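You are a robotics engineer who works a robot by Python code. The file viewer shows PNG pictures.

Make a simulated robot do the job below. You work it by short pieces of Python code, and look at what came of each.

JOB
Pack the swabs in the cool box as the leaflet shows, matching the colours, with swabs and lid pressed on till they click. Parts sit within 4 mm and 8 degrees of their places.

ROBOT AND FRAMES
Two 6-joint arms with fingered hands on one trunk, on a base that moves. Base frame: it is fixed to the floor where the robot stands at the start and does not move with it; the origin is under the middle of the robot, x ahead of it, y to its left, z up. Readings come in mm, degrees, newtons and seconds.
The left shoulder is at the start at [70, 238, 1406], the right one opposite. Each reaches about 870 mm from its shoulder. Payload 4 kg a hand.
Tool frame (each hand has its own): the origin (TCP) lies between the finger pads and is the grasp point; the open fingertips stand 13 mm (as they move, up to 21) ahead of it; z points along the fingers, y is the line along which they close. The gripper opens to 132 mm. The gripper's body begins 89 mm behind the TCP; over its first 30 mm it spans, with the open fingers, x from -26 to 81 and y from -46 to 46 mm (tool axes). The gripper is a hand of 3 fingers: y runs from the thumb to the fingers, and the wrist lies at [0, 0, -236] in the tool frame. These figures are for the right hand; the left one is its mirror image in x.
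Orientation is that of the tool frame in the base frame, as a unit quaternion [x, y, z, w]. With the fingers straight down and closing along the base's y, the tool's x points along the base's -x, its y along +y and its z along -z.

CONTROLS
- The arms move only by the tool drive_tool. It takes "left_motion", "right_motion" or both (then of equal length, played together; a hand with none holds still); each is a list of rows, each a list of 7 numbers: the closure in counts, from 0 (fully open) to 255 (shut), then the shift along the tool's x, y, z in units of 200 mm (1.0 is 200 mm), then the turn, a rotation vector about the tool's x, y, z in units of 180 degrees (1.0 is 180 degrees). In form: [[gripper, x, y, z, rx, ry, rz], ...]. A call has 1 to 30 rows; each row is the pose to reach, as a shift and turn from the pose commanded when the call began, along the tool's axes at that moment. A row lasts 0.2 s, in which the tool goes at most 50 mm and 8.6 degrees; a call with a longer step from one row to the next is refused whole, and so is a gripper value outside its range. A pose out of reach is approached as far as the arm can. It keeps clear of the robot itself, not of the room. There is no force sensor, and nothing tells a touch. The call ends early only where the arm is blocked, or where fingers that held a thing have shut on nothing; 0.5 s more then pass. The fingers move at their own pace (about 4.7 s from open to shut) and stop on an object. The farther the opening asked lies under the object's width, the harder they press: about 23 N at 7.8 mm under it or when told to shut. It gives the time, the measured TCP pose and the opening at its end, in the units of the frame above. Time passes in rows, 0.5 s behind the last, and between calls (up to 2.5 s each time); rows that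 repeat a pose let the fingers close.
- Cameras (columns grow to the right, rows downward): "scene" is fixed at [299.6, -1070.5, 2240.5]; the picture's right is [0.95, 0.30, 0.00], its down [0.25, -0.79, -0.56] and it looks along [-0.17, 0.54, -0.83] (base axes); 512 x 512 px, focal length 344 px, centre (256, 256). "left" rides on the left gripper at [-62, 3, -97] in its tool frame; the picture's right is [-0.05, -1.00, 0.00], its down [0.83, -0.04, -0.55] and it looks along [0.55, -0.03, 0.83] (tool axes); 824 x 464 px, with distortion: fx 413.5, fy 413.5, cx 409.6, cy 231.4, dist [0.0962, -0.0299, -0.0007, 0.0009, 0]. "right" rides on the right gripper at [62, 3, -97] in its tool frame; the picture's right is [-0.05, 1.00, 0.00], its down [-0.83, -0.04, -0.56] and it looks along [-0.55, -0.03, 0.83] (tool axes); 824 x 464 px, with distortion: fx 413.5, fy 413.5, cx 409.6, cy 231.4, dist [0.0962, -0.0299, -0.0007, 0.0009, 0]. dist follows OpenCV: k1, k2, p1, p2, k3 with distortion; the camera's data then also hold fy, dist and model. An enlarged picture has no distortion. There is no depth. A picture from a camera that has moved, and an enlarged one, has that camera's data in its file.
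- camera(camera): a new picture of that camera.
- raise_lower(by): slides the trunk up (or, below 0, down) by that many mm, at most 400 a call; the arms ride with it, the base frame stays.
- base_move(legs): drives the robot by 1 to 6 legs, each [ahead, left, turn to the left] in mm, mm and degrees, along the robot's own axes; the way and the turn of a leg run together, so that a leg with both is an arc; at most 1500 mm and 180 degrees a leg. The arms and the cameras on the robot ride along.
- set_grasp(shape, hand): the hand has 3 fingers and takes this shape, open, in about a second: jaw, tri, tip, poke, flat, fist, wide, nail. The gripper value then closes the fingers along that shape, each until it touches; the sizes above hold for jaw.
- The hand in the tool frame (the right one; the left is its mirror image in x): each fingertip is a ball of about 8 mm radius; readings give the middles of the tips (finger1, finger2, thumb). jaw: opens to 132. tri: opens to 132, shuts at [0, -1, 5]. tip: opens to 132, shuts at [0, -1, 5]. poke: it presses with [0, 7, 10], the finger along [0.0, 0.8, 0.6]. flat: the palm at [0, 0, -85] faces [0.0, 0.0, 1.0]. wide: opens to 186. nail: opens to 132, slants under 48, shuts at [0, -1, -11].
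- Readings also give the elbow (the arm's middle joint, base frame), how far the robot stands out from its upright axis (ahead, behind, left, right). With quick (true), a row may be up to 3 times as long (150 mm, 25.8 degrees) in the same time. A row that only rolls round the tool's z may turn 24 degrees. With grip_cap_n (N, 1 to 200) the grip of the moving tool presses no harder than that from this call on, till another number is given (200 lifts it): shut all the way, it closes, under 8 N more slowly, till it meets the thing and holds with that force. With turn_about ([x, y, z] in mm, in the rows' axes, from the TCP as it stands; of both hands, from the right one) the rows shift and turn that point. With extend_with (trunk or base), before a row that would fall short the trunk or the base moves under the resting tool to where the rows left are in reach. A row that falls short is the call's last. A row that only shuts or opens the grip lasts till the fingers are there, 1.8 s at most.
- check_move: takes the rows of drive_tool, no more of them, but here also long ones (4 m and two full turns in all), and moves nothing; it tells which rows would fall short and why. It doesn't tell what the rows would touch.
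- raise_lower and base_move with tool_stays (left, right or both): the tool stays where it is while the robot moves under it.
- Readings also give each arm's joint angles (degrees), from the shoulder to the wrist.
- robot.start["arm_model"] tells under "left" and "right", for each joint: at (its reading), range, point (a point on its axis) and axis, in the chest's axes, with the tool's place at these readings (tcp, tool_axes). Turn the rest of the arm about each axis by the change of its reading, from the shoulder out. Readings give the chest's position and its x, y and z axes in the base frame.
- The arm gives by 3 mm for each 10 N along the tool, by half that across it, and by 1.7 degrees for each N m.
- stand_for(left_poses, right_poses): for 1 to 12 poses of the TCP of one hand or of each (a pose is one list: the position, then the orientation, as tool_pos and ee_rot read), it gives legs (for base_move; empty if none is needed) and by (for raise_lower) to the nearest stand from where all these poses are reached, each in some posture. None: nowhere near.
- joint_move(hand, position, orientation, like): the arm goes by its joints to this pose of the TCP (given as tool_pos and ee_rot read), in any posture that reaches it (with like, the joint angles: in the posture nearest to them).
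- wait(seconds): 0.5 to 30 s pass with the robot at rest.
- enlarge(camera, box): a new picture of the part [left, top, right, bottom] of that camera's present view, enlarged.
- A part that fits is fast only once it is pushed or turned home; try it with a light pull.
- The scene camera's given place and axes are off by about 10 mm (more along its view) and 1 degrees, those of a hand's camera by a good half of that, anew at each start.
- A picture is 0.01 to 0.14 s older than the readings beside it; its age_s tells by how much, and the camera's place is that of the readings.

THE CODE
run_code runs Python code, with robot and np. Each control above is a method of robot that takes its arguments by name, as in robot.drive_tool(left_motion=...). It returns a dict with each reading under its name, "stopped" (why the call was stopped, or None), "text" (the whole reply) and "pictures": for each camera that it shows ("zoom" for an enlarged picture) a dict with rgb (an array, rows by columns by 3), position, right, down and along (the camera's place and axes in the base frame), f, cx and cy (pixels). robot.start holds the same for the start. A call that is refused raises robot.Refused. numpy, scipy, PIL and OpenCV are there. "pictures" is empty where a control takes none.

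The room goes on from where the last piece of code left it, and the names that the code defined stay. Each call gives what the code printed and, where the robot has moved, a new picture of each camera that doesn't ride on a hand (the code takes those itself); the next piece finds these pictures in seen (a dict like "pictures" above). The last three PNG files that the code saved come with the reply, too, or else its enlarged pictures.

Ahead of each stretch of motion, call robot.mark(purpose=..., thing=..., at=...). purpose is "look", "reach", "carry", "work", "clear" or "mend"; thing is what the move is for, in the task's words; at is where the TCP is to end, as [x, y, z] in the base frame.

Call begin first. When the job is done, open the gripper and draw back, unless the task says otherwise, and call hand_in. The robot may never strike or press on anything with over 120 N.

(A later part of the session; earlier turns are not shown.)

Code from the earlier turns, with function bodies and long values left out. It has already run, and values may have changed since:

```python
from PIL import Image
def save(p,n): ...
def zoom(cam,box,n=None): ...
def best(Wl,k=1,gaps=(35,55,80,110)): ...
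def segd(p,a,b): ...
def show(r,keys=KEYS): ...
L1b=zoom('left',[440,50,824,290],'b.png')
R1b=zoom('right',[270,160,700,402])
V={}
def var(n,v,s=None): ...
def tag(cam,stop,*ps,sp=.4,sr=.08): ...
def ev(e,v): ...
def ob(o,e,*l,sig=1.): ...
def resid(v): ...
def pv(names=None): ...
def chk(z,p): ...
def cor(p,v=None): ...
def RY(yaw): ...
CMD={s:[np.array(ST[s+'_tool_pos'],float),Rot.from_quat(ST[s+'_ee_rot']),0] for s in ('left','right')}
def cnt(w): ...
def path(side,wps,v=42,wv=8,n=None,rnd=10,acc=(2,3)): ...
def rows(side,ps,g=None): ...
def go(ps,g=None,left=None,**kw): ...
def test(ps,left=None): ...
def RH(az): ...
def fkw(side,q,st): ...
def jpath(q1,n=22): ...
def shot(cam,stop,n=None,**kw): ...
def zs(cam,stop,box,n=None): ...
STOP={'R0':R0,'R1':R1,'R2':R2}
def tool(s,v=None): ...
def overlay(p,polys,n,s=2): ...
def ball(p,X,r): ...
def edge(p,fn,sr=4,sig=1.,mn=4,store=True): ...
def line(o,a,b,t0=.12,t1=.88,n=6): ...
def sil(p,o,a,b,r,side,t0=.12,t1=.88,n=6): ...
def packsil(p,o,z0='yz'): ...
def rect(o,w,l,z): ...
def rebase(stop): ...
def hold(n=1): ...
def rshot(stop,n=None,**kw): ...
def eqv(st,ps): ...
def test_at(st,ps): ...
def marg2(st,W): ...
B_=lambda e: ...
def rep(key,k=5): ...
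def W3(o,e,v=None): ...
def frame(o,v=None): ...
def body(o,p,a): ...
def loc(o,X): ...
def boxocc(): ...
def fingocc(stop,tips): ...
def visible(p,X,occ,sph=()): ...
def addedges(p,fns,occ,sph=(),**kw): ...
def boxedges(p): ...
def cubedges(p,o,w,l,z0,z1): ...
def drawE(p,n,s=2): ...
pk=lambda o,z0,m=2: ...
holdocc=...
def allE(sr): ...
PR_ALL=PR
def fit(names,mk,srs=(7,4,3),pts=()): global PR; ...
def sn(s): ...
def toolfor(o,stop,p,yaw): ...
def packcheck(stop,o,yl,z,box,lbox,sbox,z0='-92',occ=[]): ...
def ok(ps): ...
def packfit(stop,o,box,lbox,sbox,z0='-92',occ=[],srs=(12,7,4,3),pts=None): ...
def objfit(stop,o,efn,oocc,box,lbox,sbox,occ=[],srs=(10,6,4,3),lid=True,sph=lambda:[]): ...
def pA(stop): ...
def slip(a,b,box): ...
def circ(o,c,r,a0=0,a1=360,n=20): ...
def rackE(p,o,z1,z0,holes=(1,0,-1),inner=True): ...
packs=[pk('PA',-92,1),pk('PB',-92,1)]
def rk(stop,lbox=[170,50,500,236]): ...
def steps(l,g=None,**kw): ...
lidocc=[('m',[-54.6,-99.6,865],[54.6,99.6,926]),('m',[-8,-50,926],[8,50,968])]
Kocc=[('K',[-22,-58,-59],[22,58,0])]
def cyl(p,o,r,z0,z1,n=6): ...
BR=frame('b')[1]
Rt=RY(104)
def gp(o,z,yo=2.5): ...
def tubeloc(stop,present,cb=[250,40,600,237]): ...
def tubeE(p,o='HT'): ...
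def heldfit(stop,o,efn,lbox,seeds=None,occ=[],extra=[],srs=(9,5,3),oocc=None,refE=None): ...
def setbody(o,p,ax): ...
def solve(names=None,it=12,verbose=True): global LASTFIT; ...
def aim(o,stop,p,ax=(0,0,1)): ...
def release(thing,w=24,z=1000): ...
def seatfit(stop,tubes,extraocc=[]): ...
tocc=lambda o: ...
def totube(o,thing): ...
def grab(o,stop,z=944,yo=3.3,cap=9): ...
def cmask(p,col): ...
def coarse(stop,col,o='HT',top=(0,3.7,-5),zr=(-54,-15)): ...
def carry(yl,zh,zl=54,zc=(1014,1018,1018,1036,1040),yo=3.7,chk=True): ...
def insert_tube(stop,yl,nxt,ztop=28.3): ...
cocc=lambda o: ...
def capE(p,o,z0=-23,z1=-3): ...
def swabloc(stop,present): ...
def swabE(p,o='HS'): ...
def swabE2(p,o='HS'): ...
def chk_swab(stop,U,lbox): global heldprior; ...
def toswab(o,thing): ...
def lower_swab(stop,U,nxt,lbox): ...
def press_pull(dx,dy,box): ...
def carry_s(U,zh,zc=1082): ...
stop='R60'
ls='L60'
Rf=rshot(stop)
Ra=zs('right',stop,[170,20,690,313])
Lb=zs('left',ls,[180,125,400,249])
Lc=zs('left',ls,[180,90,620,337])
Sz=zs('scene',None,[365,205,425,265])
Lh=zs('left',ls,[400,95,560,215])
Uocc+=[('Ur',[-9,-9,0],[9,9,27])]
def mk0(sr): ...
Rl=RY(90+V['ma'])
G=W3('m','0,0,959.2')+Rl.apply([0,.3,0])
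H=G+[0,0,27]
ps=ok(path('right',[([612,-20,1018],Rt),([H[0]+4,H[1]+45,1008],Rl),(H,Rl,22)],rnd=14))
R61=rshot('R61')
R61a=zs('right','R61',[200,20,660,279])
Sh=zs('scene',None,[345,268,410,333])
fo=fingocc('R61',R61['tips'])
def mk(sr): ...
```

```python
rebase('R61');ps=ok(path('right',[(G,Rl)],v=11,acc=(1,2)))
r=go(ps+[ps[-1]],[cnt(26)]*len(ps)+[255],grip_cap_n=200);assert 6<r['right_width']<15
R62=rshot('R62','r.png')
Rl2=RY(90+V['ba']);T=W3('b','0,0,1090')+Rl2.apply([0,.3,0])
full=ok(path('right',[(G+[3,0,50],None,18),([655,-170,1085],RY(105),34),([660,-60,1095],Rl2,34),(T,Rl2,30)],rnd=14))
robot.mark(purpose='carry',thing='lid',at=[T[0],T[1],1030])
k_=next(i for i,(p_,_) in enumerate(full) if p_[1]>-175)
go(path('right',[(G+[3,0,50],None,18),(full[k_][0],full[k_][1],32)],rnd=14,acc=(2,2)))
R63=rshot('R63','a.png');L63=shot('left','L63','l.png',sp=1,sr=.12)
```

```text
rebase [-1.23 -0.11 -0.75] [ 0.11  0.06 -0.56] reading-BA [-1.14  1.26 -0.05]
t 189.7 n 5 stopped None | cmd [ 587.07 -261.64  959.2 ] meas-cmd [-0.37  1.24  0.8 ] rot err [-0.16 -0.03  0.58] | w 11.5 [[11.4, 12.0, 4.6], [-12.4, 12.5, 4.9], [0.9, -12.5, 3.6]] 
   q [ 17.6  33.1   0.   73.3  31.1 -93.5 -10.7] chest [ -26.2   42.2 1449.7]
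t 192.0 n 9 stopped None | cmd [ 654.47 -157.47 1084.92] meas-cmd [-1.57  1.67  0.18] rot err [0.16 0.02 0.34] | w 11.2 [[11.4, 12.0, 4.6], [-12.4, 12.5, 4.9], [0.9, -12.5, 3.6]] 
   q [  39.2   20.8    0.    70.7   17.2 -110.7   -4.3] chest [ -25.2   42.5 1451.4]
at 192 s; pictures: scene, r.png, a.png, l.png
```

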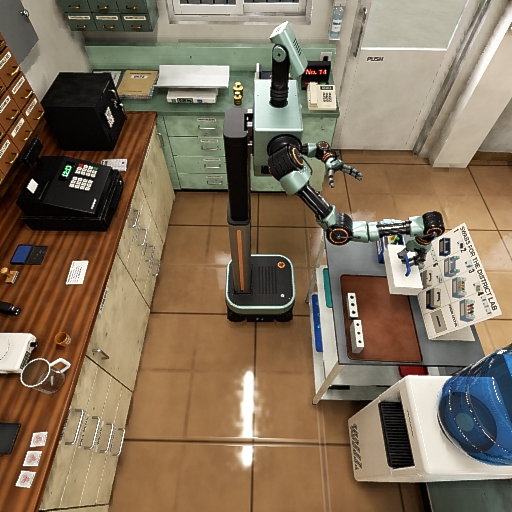

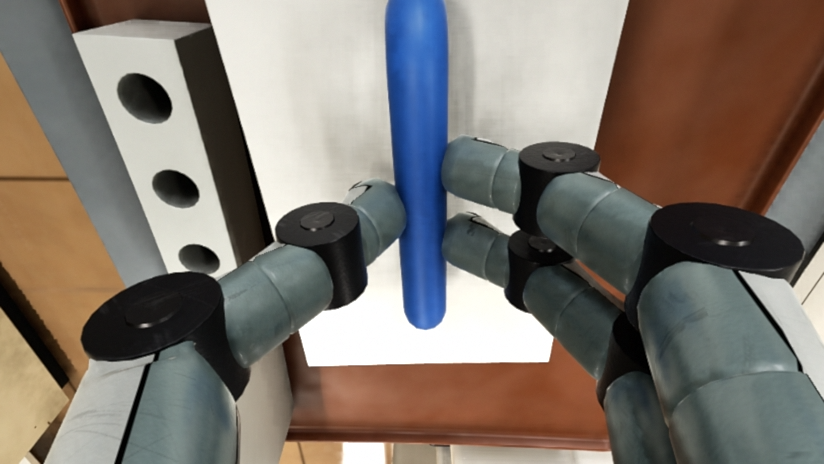

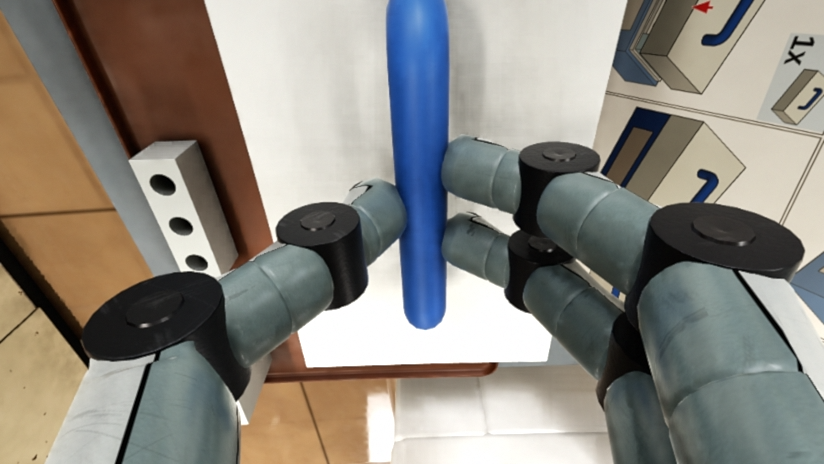

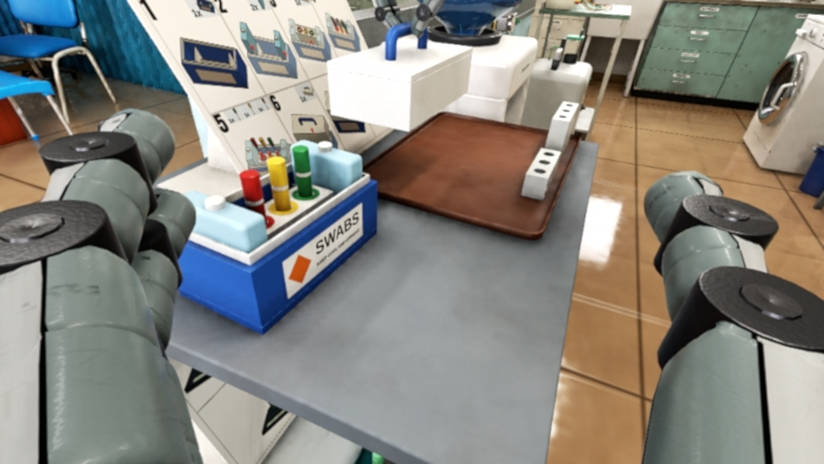

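```python
T2=T.copy();T2[2]=1071
go(ok(path('right',[([660,-60,1095],Rl2,34),([T[0],T[1],1094],Rl2,32),(T2,Rl2,12)],rnd=9,acc=(2,2))))
def lidE(p,o='HL'):
    F=cubedges(p,o,'lw','ll','yz-lz','0')
    if p['cam']=='right': F+=[sil(p,o,'0,-26,hz-lz','0,26,hz-lz','hrr',s) for s in(1,-1)]
    return F
def lidfit(stop,boxfree=False):
    ls='L'+stop[1:];Rf=rshot(stop);shot('left',ls,sp=1,sr=.12);Lb=zs('left',ls,[60,70,540,340]);Lb2=zs('left',ls,[140,170,440,340]);Lc=zs('left',ls,[420,70,660,205]);Sz=zs('scene',None,[362,203,432,273])
    for k_ in sn(stop)[:3]: PR_ALL[k_]=(0,1.)
    tp,tR=tool(stop);nm=body('HL',tp-[0,0,32.6],V['ba']);fo=fingocc(stop,Rf['tips']);lo=[('HL',[-56,-101,-62.5],[56,101,1])]
    def mk0(sr):
        for p in (Lb,Lb2,Sz):
            C=loc('b',cor(p)['position']);F=[]
            for s in(1,-1):
                if s*C[0]>55: F.append(line('b',f'{s}*sw,-sl,tz',f'{s}*sw,sl,tz'))
                if s*C[1]>100: F.append(line('b',f'-sw,{s}*sl,tz',f'sw,{s}*sl,tz'))
            addedges(p,boxedges(p)+F,boxocc()+packs+lo+Kocc,fo,sr=min(sr,5),sig=1.2)
        addedges(Lc,cubedges(Lc,'t','tw','tl','yz','thz')+cubedges(Lc,'s','shw','shl','yz','shz'),holdocc[:1],sr=min(sr,5),sig=1.5,mn=8)
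    def mk(sr):
        for p in (Lb,Lb2,Sz,Rf): addedges(p,lidE(p),[('HL',[-7,-50,0],[7,50,35])] if p is not Rf else [],fo,sr=sr,sig=1.2)
    fit(sn(ls),mk0,srs=(5,3));fit(nm,mk,srs=(10,6));fit(nm+sn(ls)+sn(stop)+(['bx','by','ba'] if boxfree else []),lambda sr:(mk0(sr),mk(sr)),srs=(4,3));print(LASTFIT)
    print('yaw',round(V['HLa']-V['ba'],2),'tilt',round(V['HL_u'],2),round(V['HL_w'],2),'skirt centre',loc('b',W3('HL','0,0,yz-lz')),'corners z',[round(float(W3('HL',f'{a}*lw,{b}*ll,yz-lz')[2]),1) for a in(1,-1) for b in(1,-1)],'tool-cmd',(tool(stop)[0]-CMD['right'][0])@BR)
    drawE(Lb,'a.png',1);drawE(Lb2,'b.png',1);drawE(Sz,'c.png',2)
lidfit('R64')
```

```text
t 195.1 n 11 stopped None | cmd [ 619.73   75.63 1071.  ] meas-cmd [-3.63  0.97 -1.1 ] rot err [-0.05 -0.25  0.53] | w 11.3 [[11.4, 12.0, 4.6], [-12.4, 12.5, 4.9], [0.9, -12.5, 3.6]] 
   q [  43.6   -8.3    0.    63.7   -6.6 -107.1    8.5] chest [ -24.9   44.3 1451. ]
it 1 rms 0.39 mad 0.17
yaw -0.33 tilt -0.06 0.27 skirt centre [ -3.77   0.18 975.67] corners z [975.3, 975.5, 975.8, 976.0] tool-cmd [-3.09  1.5  -0.6 ]
at 195 s; pictures: scene, a.png, b.png, c.png
```

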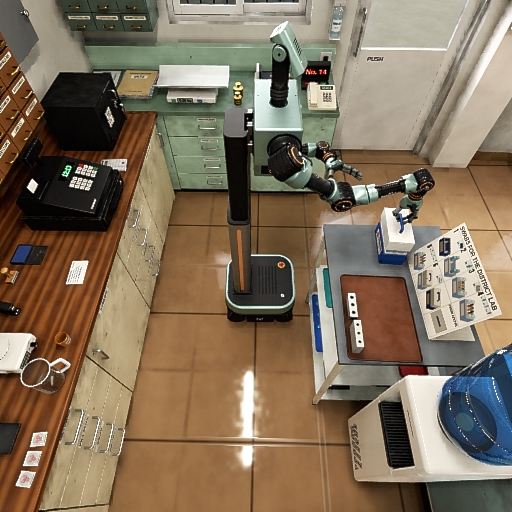

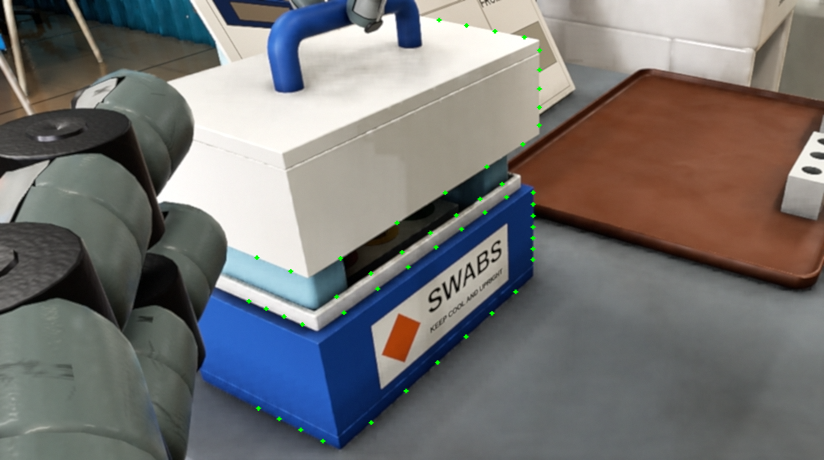

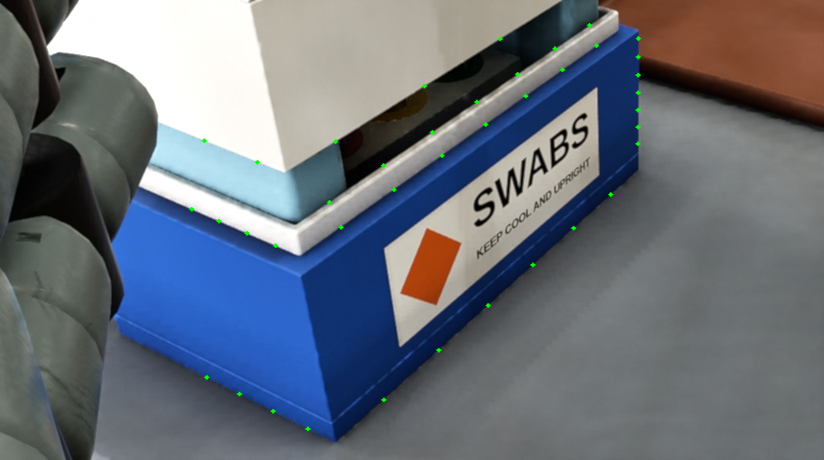

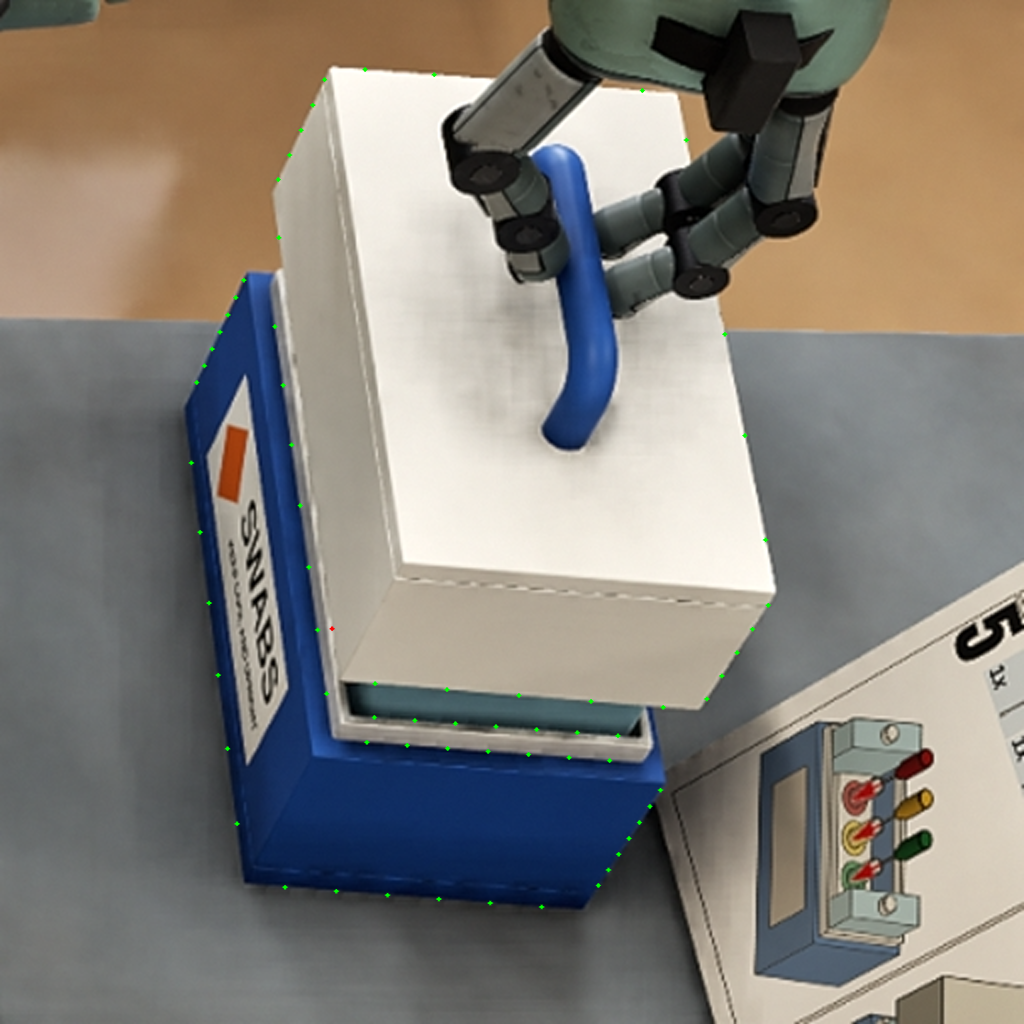

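```python
rebase('R64');hl=V['lz']-V['yz'];T,RT=toolfor('HL','R64',W3('b',f'0,0,{948.7+hl}'),V['ba'])
go(ok([(T+[0,0,z],RT) for z in (24.5,19,12,6,2,0)]))
lidfit('R65',True);pv('bx by ba HLx HLy HLa')
```

```text
rebase [-3.35  0.79 -0.6 ] [-0.07 -0.38  0.48] reading-BA [-0.28  0.18 -0.5 ]
t 196.5 n 6 stopped None | cmd [ 619.67   76.89 1043.43] meas-cmd [0.23 0.41 0.77] rot err [-0.18  0.45 -0.29] | w 11.3 [[11.4, 12.0, 4.6], [-12.6, 11.4, 4.6], [0.9, -12.5, 3.6]] 
   q [  43.4   -8.     0.    59.3   -6.2 -102.6    8.8] chest [ -24.8   44.2 1451. ]
it 1 rms 0.41 mad 0.13
yaw -0.46 tilt -0.27 0.2 skirt centre [ -0.4   -0.44 949.26] corners z [948.6, 949.5, 949.0, 949.9] tool-cmd [0.05 0.34 0.73]
bx=619.35±0.16, by=75.64±0.22, ba=12.65±0.10, HLx=619.21±0.23, HLy=75.45±0.26, HLa=12.19±0.13
at 197 s; pictures: scene, a.png, b.png, c.png
```

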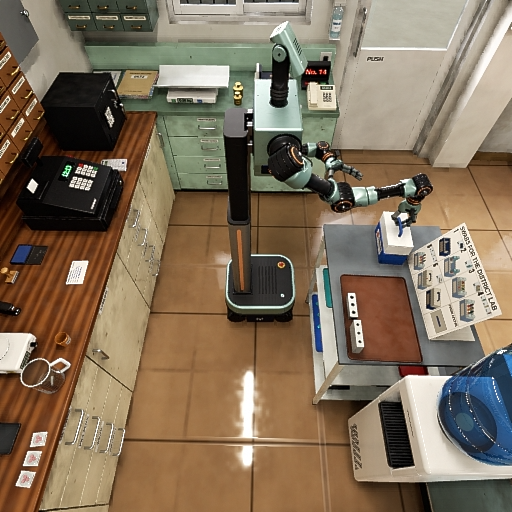

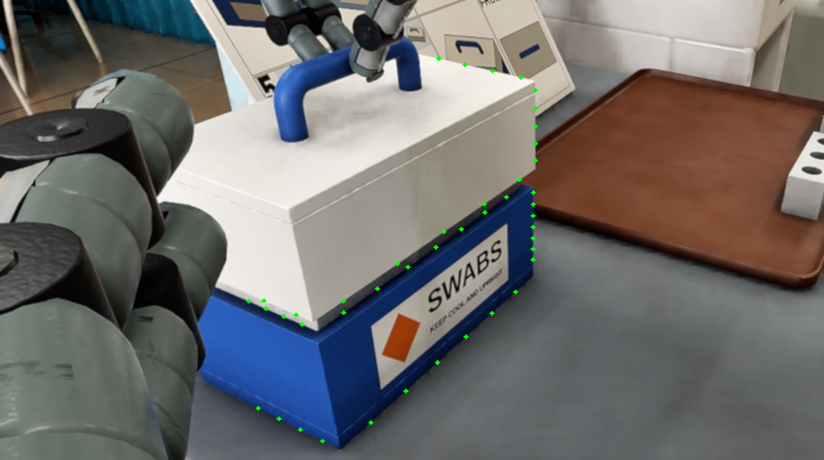

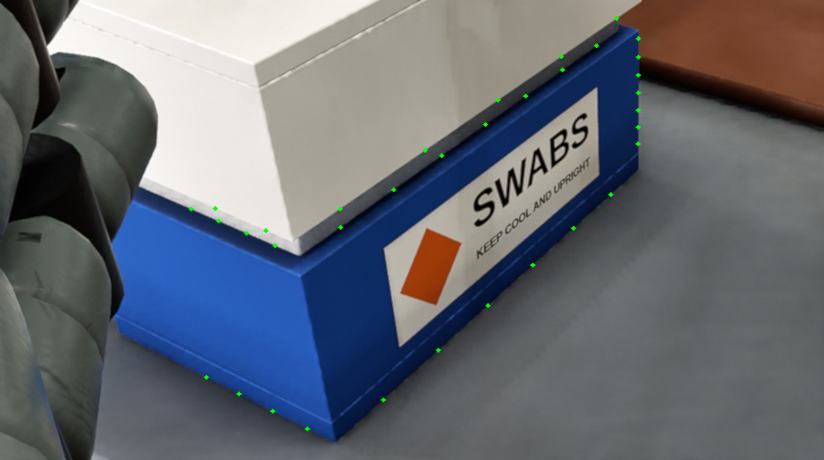

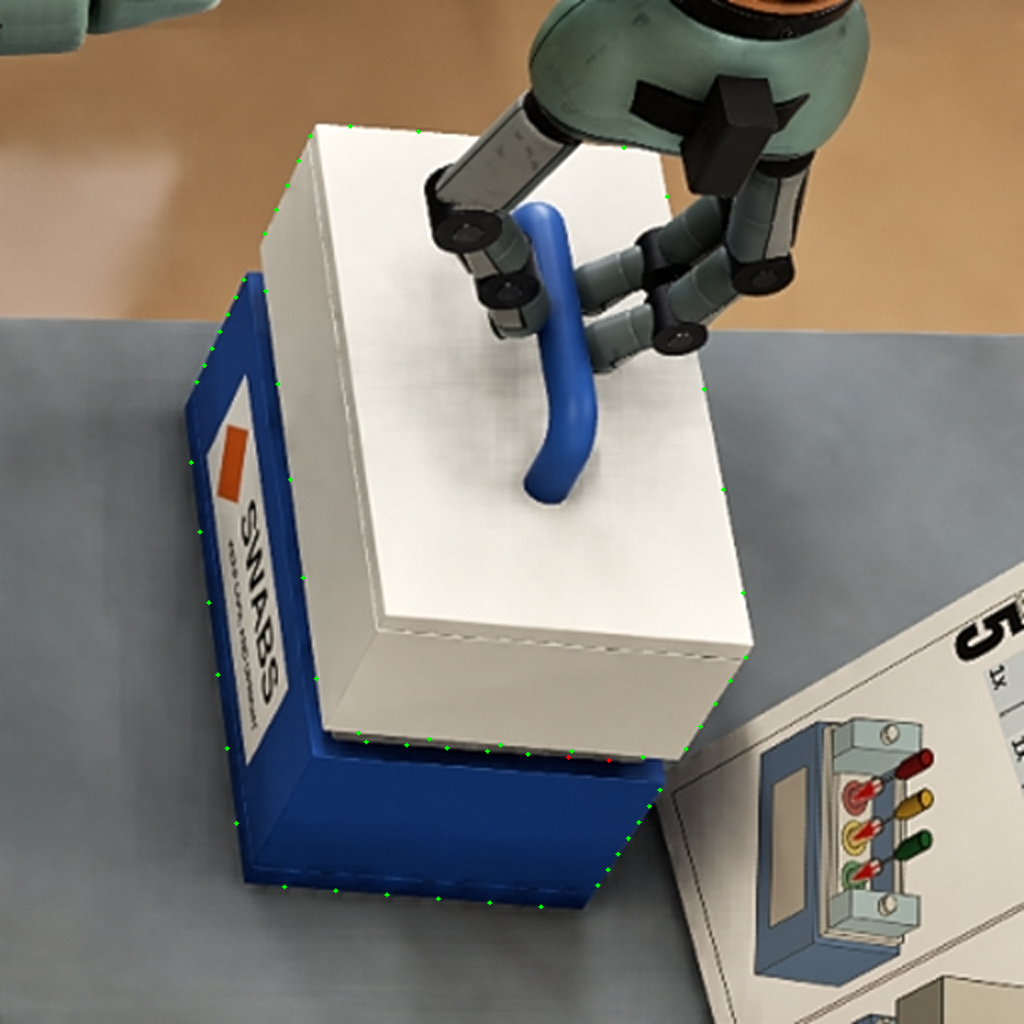

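```python
rebase('R65');T,RT=toolfor('HL','R65',W3('b',f'0,0,{948.5+hl}'),V['ba']+.08)
go(ok([(T-[0,0,z],RT) for z in (0,1.5,4,6.5)]))
lidfit('R66')
```

```text
rebase [-0.02  0.34  0.73] [-0.17  0.37 -0.33] reading-BA [0.25 0.06 0.03]
t 197.6 n 4 stopped None | cmd [ 619.69   77.25 1036.92] meas-cmd [-0.39 -0.95 -0.82] rot err [ 0.29 -0.11  0.08] | w 11.3 [[11.4, 12.0, 4.6], [-12.6, 11.4, 4.6], [0.9, -12.5, 3.6]] 
   q [  42.8   -7.7    0.    59.    -5.5 -101.3    8.3] chest [ -24.9   44.3 1451. ]
it 1 rms 0.39 mad 0.15
yaw 0.0 tilt 0.14 0.02 skirt centre [  0.4    0.31 942.12] corners z [942.3, 941.9, 942.4, 941.9] tool-cmd [ 0.38 -0.43 -0.  ]
at 198 s; pictures: scene, a.png, b.png, c.png
```

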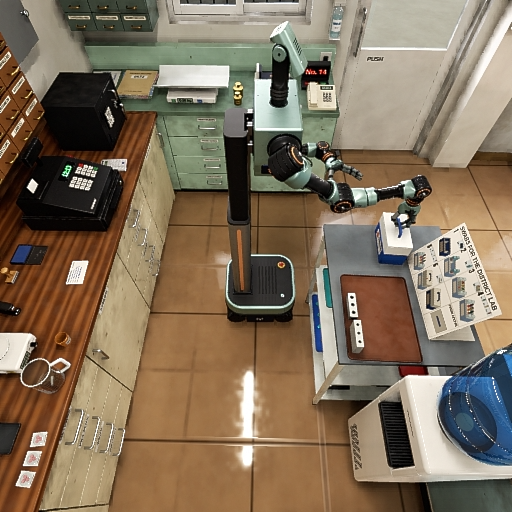

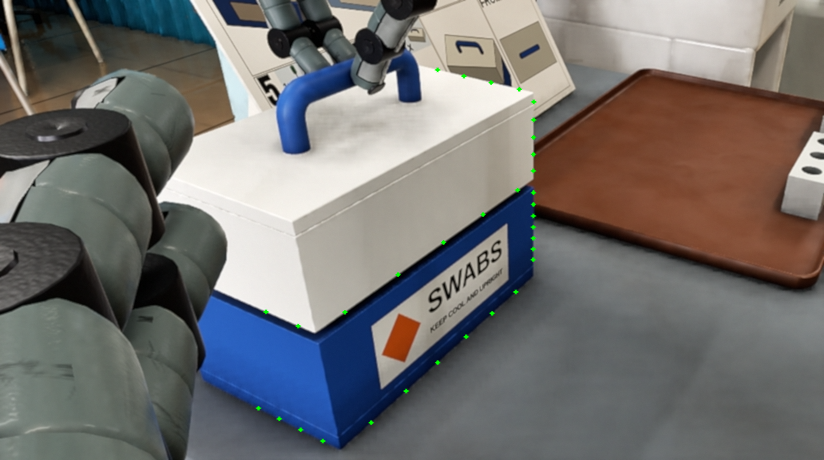

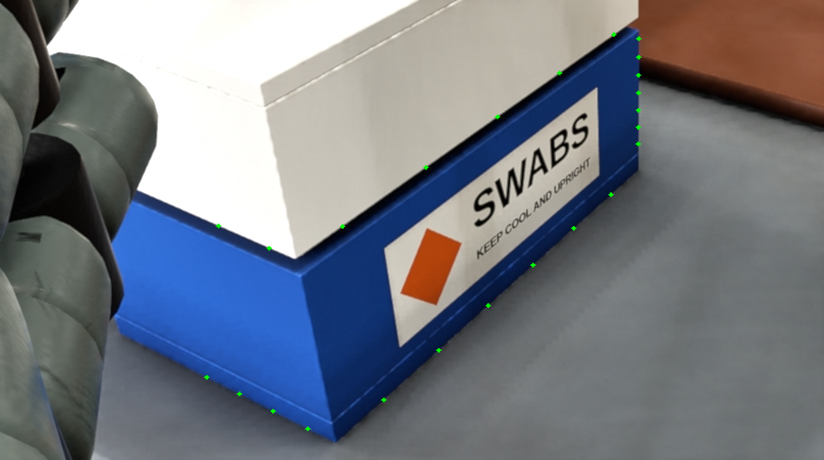

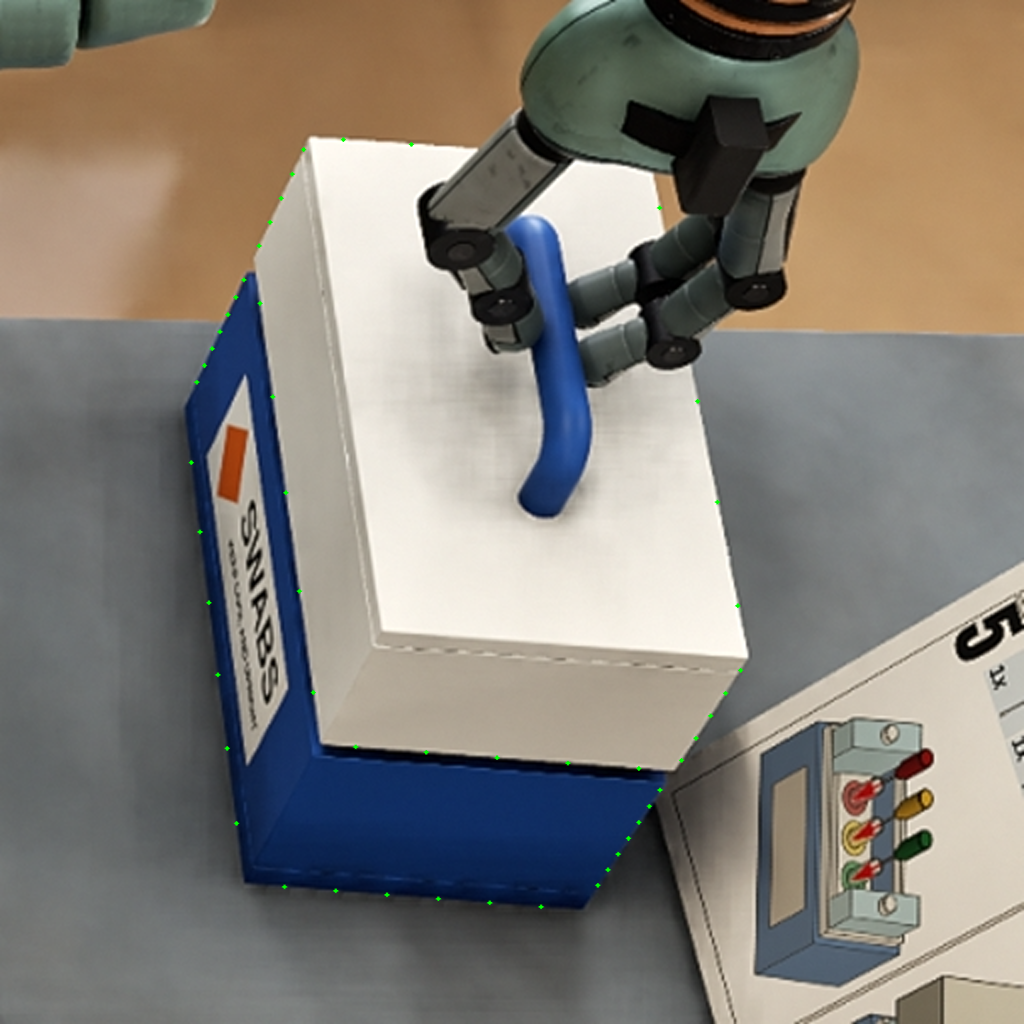

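```python
robot.mark(purpose='work',thing='lid',at=(CMD['right'][0]-[0,0,12]).tolist())
r=steps([[-.2,-.1,-2.5],[-.3,-.2,-5],[-.3,-.2,-7.5],[-.4,-.3,-10],[-.4,-.3,-12]])
lidfit('R67');save(STOP['R67'],'c.png')
```

```text
t 198.8 n 5 stopped None | cmd [ 619.37   76.87 1024.92] meas-cmd [ 0.53 -0.57  6.08] rot err [ 0.33 -0.43 -0.08] | w 11.7 [[11.4, 12.0, 4.6], [-11.9, 10.4, 4.6], [0.9, -12.5, 3.6]] 
   q [ 42.7  -7.6   0.   58.   -5.5 -99.9   8.4] chest [ -27.3   44.2 1450.9]
it 0 rms 0.39 mad 0.16
yaw -0.01 tilt -0.07 0.17 skirt centre [ -0.21   0.15 937.46] corners z [937.2, 937.4, 937.5, 937.7] tool-cmd [0.27 0.43 6.84]
at 199 s; pictures: scene, a.png, b.png, c.png
```

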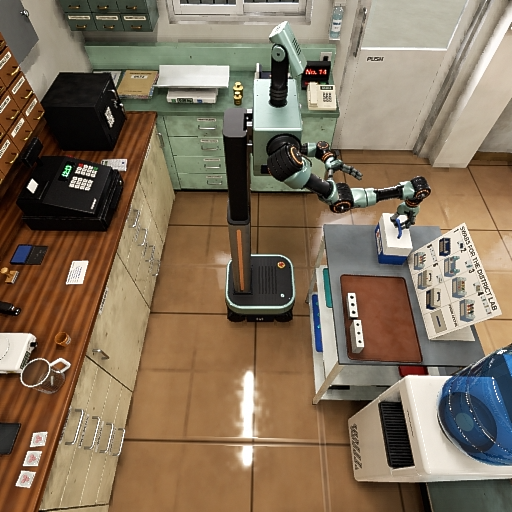

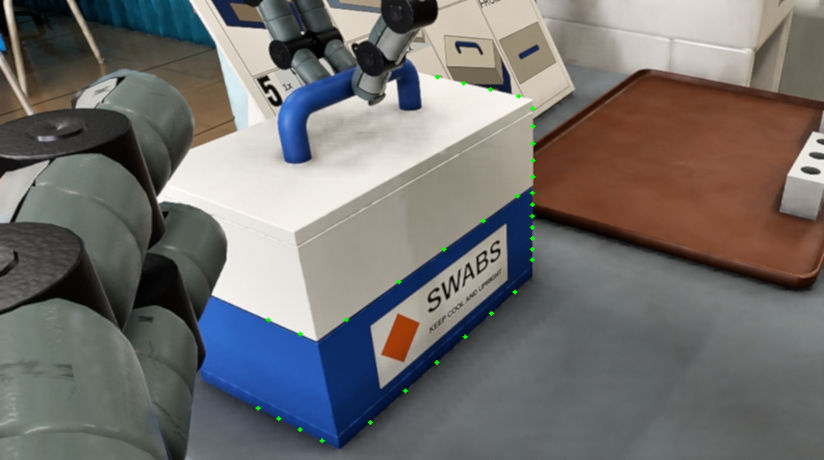

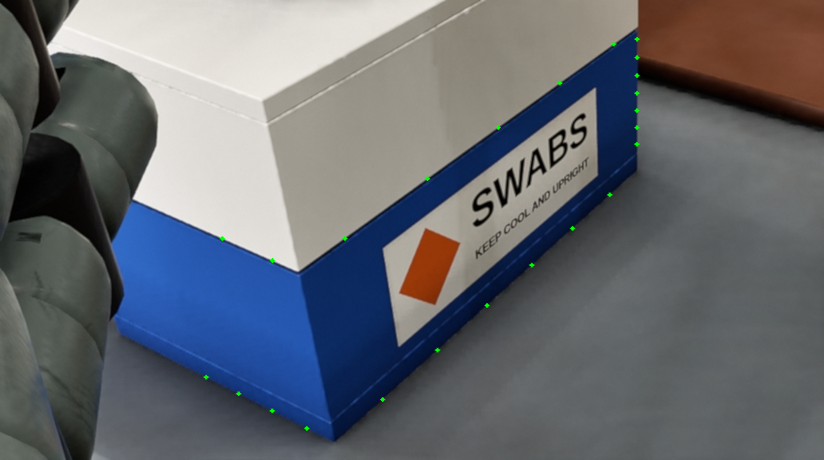

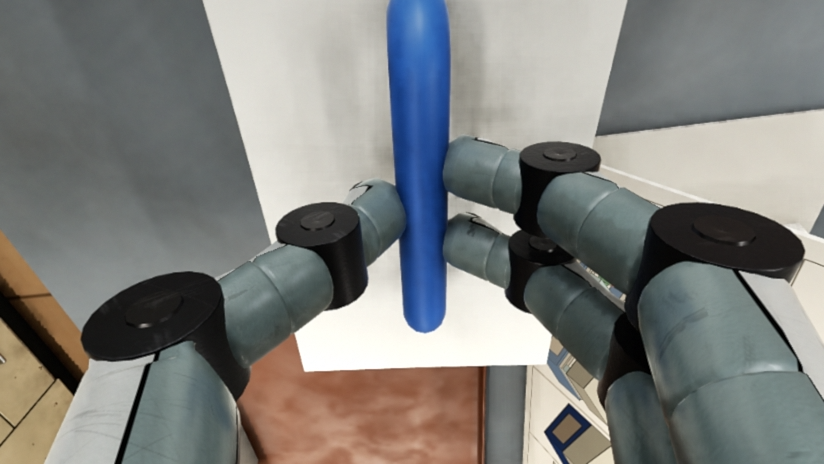

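```python
La=zoom('left',[200,235,320,345])
r=steps([[0,0,4],[0,0,8],[0,0,10.5]])
Lb=zoom('left',[200,235,320,345])
lidfit('R68');Image.fromarray(np.hstack([La['rgb'][:,200:620],Lb['rgb'][:,200:620]])).save('c.png')
```

```text
t 199.8 n 3 stopped None | cmd [ 619.37   76.87 1035.42] meas-cmd [ 0.23 -0.47 -1.12] rot err [ 0.29 -0.11  0.08] | w 11.6 [[11.4, 12.0, 4.6], [-11.9, 10.4, 4.6], [0.9, -12.5, 3.6]] 
   q [  42.8   -7.6    0.    58.8   -5.5 -101.     8.3] chest [ -25.9   43.3 1449.9]
it 1 rms 0.41 mad 0.16
yaw 0.01 tilt 0.09 0.02 skirt centre [  0.41  -0.23 939.9 ] corners z [940.0, 939.7, 940.1, 939.8] tool-cmd [ 0.75 -0.19 -0.56]
at 200 s; pictures: scene, a.png, b.png, c.png
```

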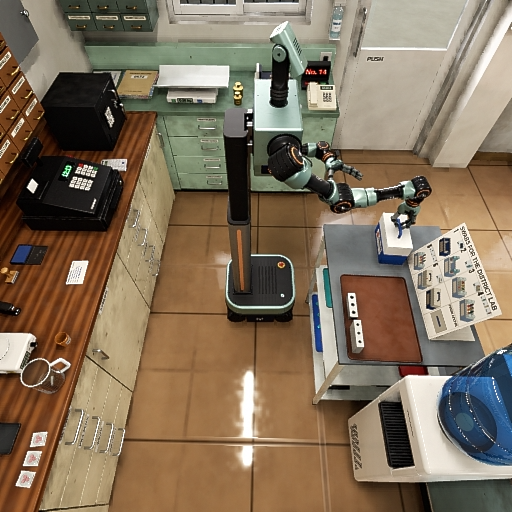

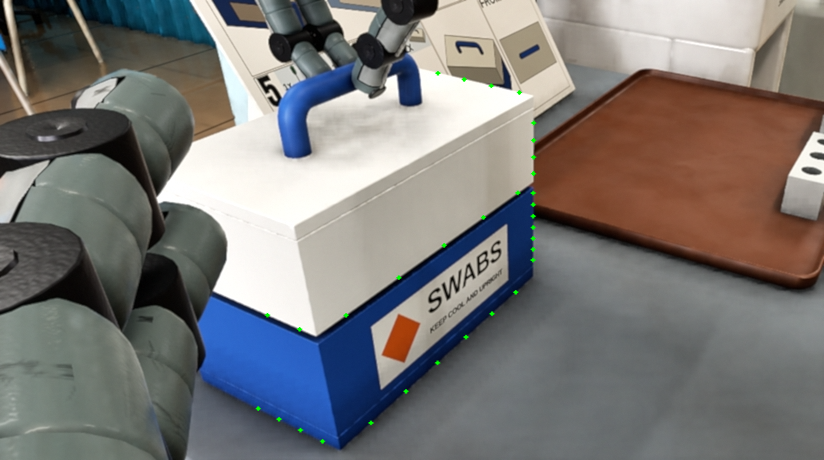

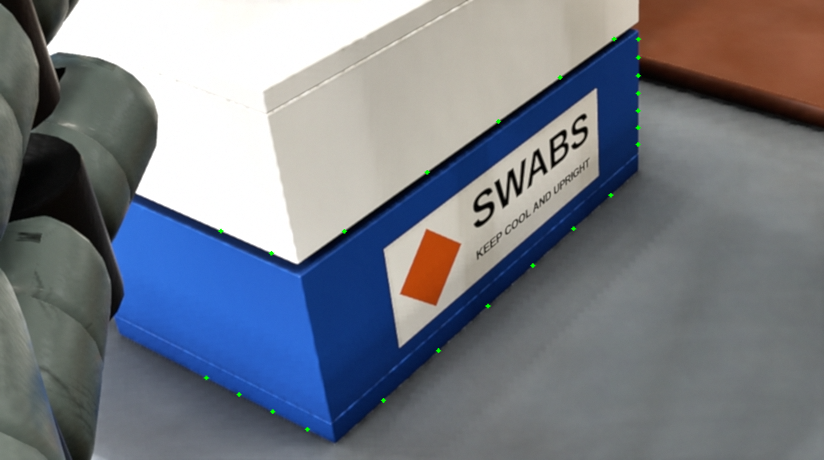

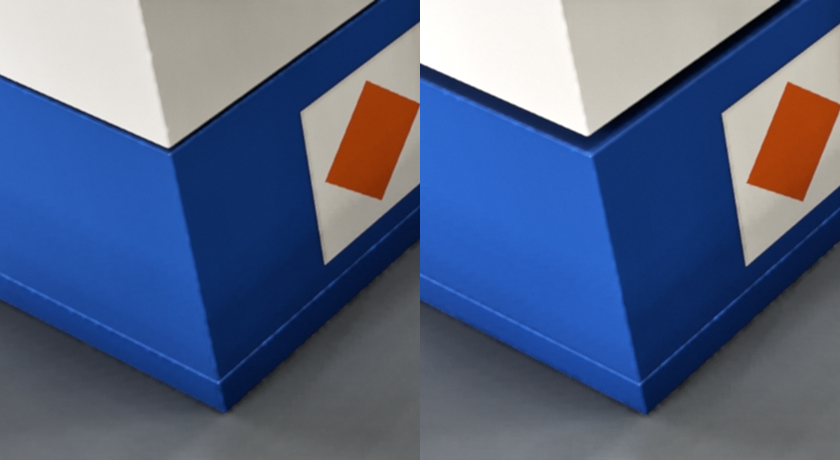

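```python
r=steps([[-.2,0,3],[-.3,0,7],[-.3,0,7],[-.2,.1,4.5],[-.2,.1,2]])
lidfit('R69')
```

```text
t 201.2 n 5 stopped None | cmd [ 619.15   76.93 1037.42] meas-cmd [ 0.15 -0.73 -1.32] rot err [ 0.29 -0.11  0.08] | w 11.6 [[11.4, 12.0, 4.6], [-11.9, 10.4, 4.6], [0.9, -12.5, 3.6]] 
   q [  42.7   -7.7    0.    59.3   -5.5 -101.5    8.3] chest [ -25.7   43.3 1450. ]
it 1 rms 0.41 mad 0.16
yaw -0.01 tilt -0.03 -0.04 skirt centre [  0.01  -0.25 942.4 ] corners z [942.4, 942.5, 942.3, 942.4] tool-cmd [ 0.42  0.09 -0.01]
at 201 s; pictures: scene, a.png, b.png, c.png
```

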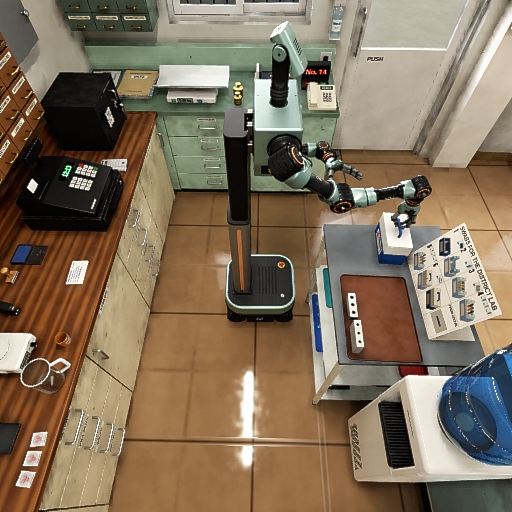

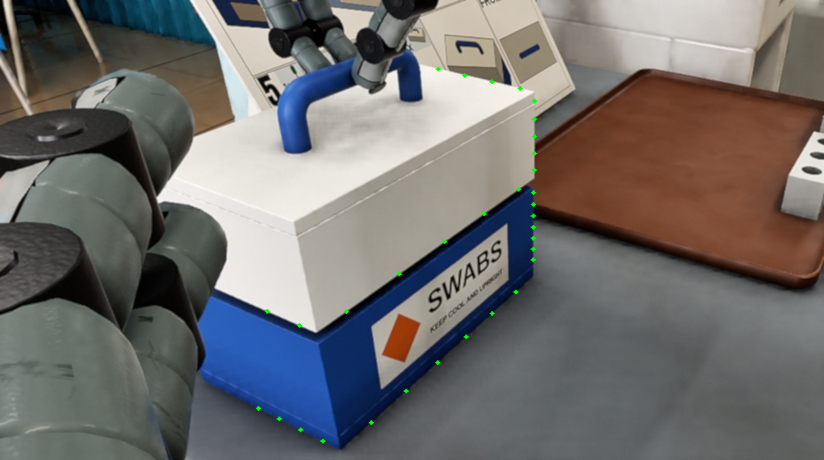

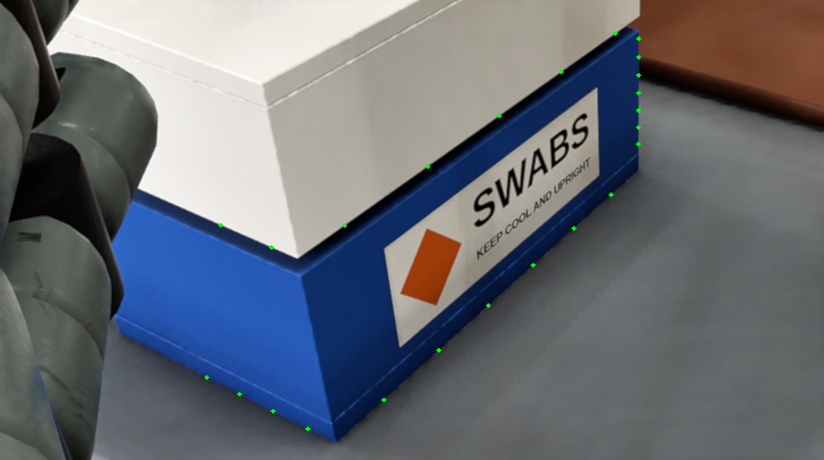

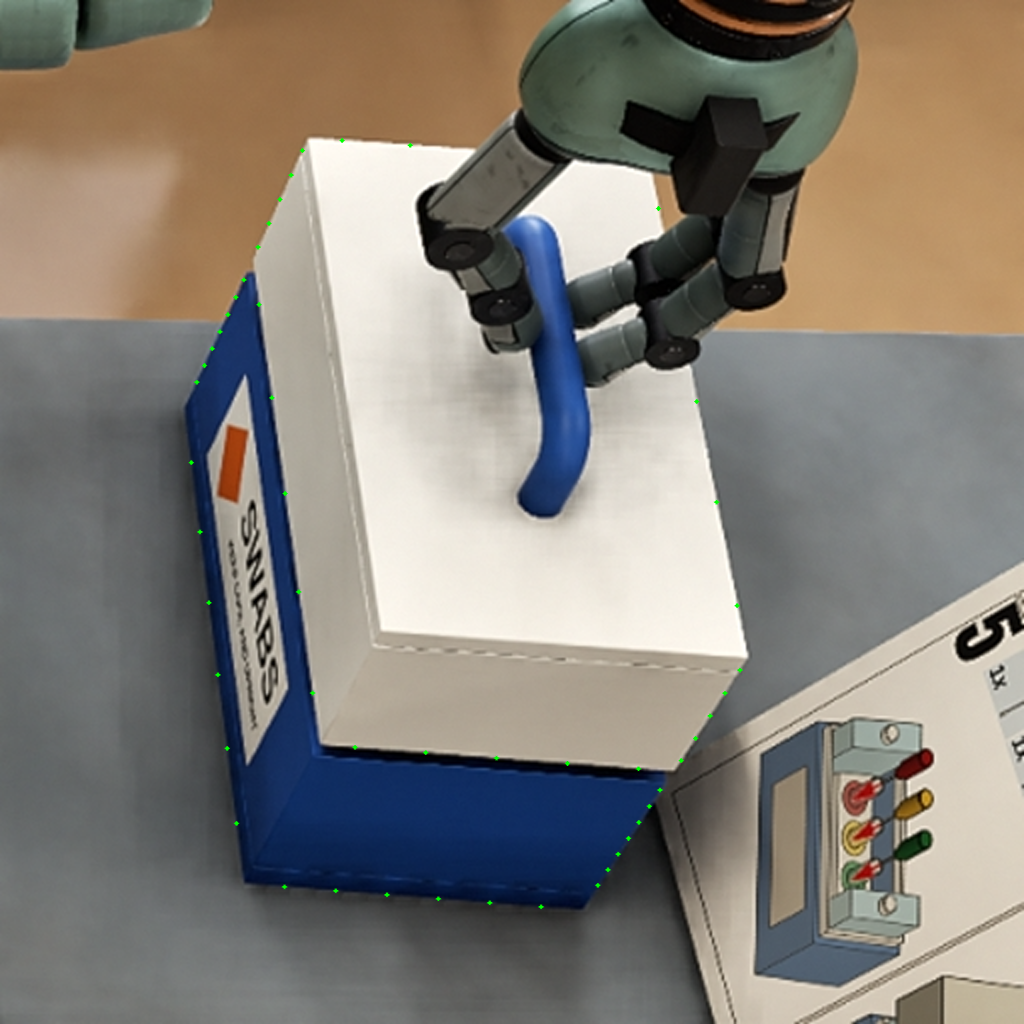

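```python
r=steps([[0,0,-3],[0,0,-6.5],[-.1,0,-10],[-.2,0,-13],[-.3,0,-15.5],[-.3,0,-17]])
Lb=zoom('left',[200,235,320,345])
lidfit('R70');Image.fromarray(np.hstack([La['rgb'][:,200:620],Lb['rgb'][:,200:620]])).save('c.png');save(STOP['R70'],'b.png')
```

```text
t 202.5 n 6 stopped None | cmd [ 618.86   76.86 1020.42] meas-cmd [ 0.44  0.14 10.58] rot err [ 0.26 -0.52  0.08] | w 12.4 [[11.4, 12.0, 4.6], [-11.9, 10.4, 4.6], [0.9, -12.5, 3.6]] 
   q [ 42.9  -7.5   0.   57.3  -5.4 -99.4   8.4] chest [ -29.2   44.3 1451.7]
it 1 rms 0.37 mad 0.13
yaw 0.0 tilt -0.09 0.17 skirt centre [  0.44   0.05 937.24] corners z [936.9, 937.2, 937.2, 937.5] tool-cmd [ 1.43 -0.1  10.25]
at 203 s; pictures: scene, a.png, c.png, b.png
```

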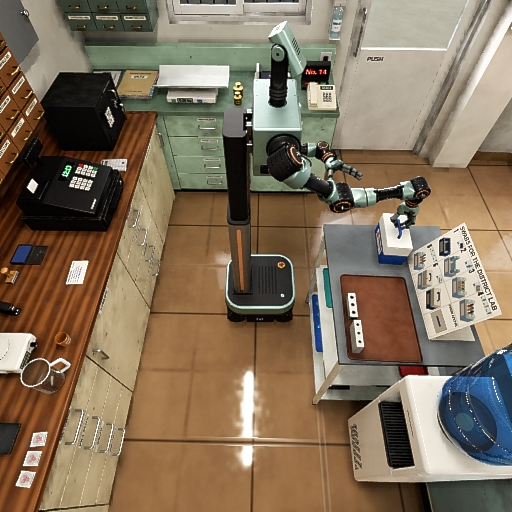

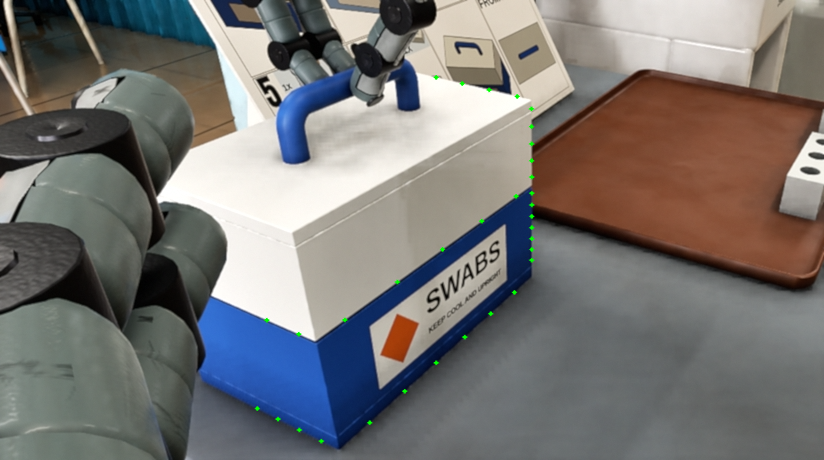

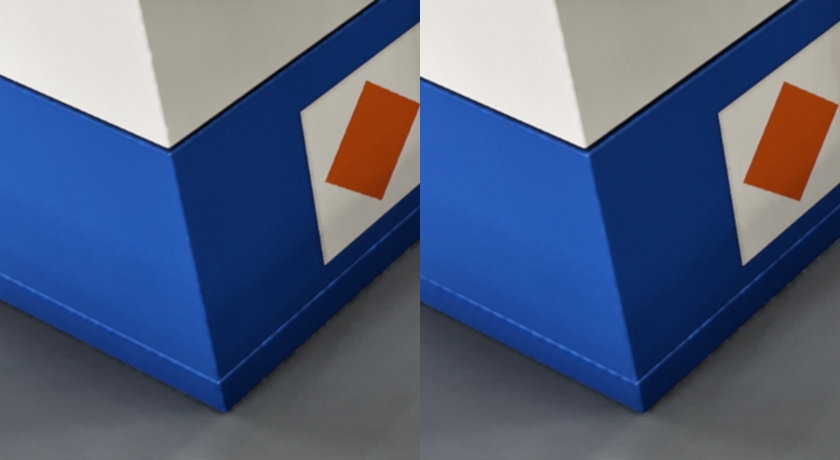

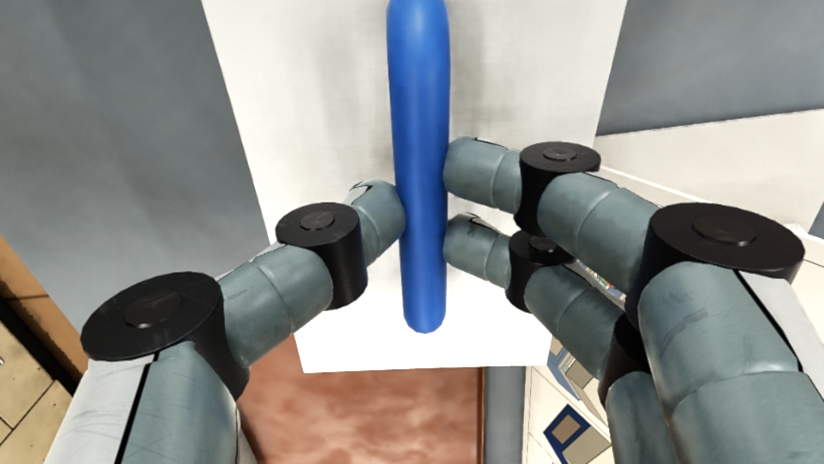

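```python
La=Lb
r=steps([[.1,0,4.5],[.2,0,9],[.3,0,12],[.3,0,13.5],[.3,0,14.1]])
Lb=zoom('left',[200,235,320,345])
lidfit('R71');Image.fromarray(np.hstack([La['rgb'][:,200:620],Lb['rgb'][:,200:620]])).save('c.png')
```

```text
t 203.8 n 5 stopped None | cmd [ 619.15   76.93 1034.52] meas-cmd [ 1.05 -0.73 -0.32] rot err [ 0.29 -0.11  0.08] | w 12.4 [[11.4, 12.0, 4.6], [-11.9, 10.4, 4.6], [0.9, -12.5, 3.6]] 
   q [  42.7   -7.6    0.    58.8   -5.4 -100.9    8.3] chest [ -26.    45.6 1451.4]
it 1 rms 0.4 mad 0.15
yaw -0.0 tilt 0.03 -0.12 skirt centre [  0.35  -0.29 939.8 ] corners z [940.0, 939.9, 939.7, 939.6] tool-cmd [ 0.76 -0.7  -0.26]
at 204 s; pictures: scene, a.png, b.png, c.png
```

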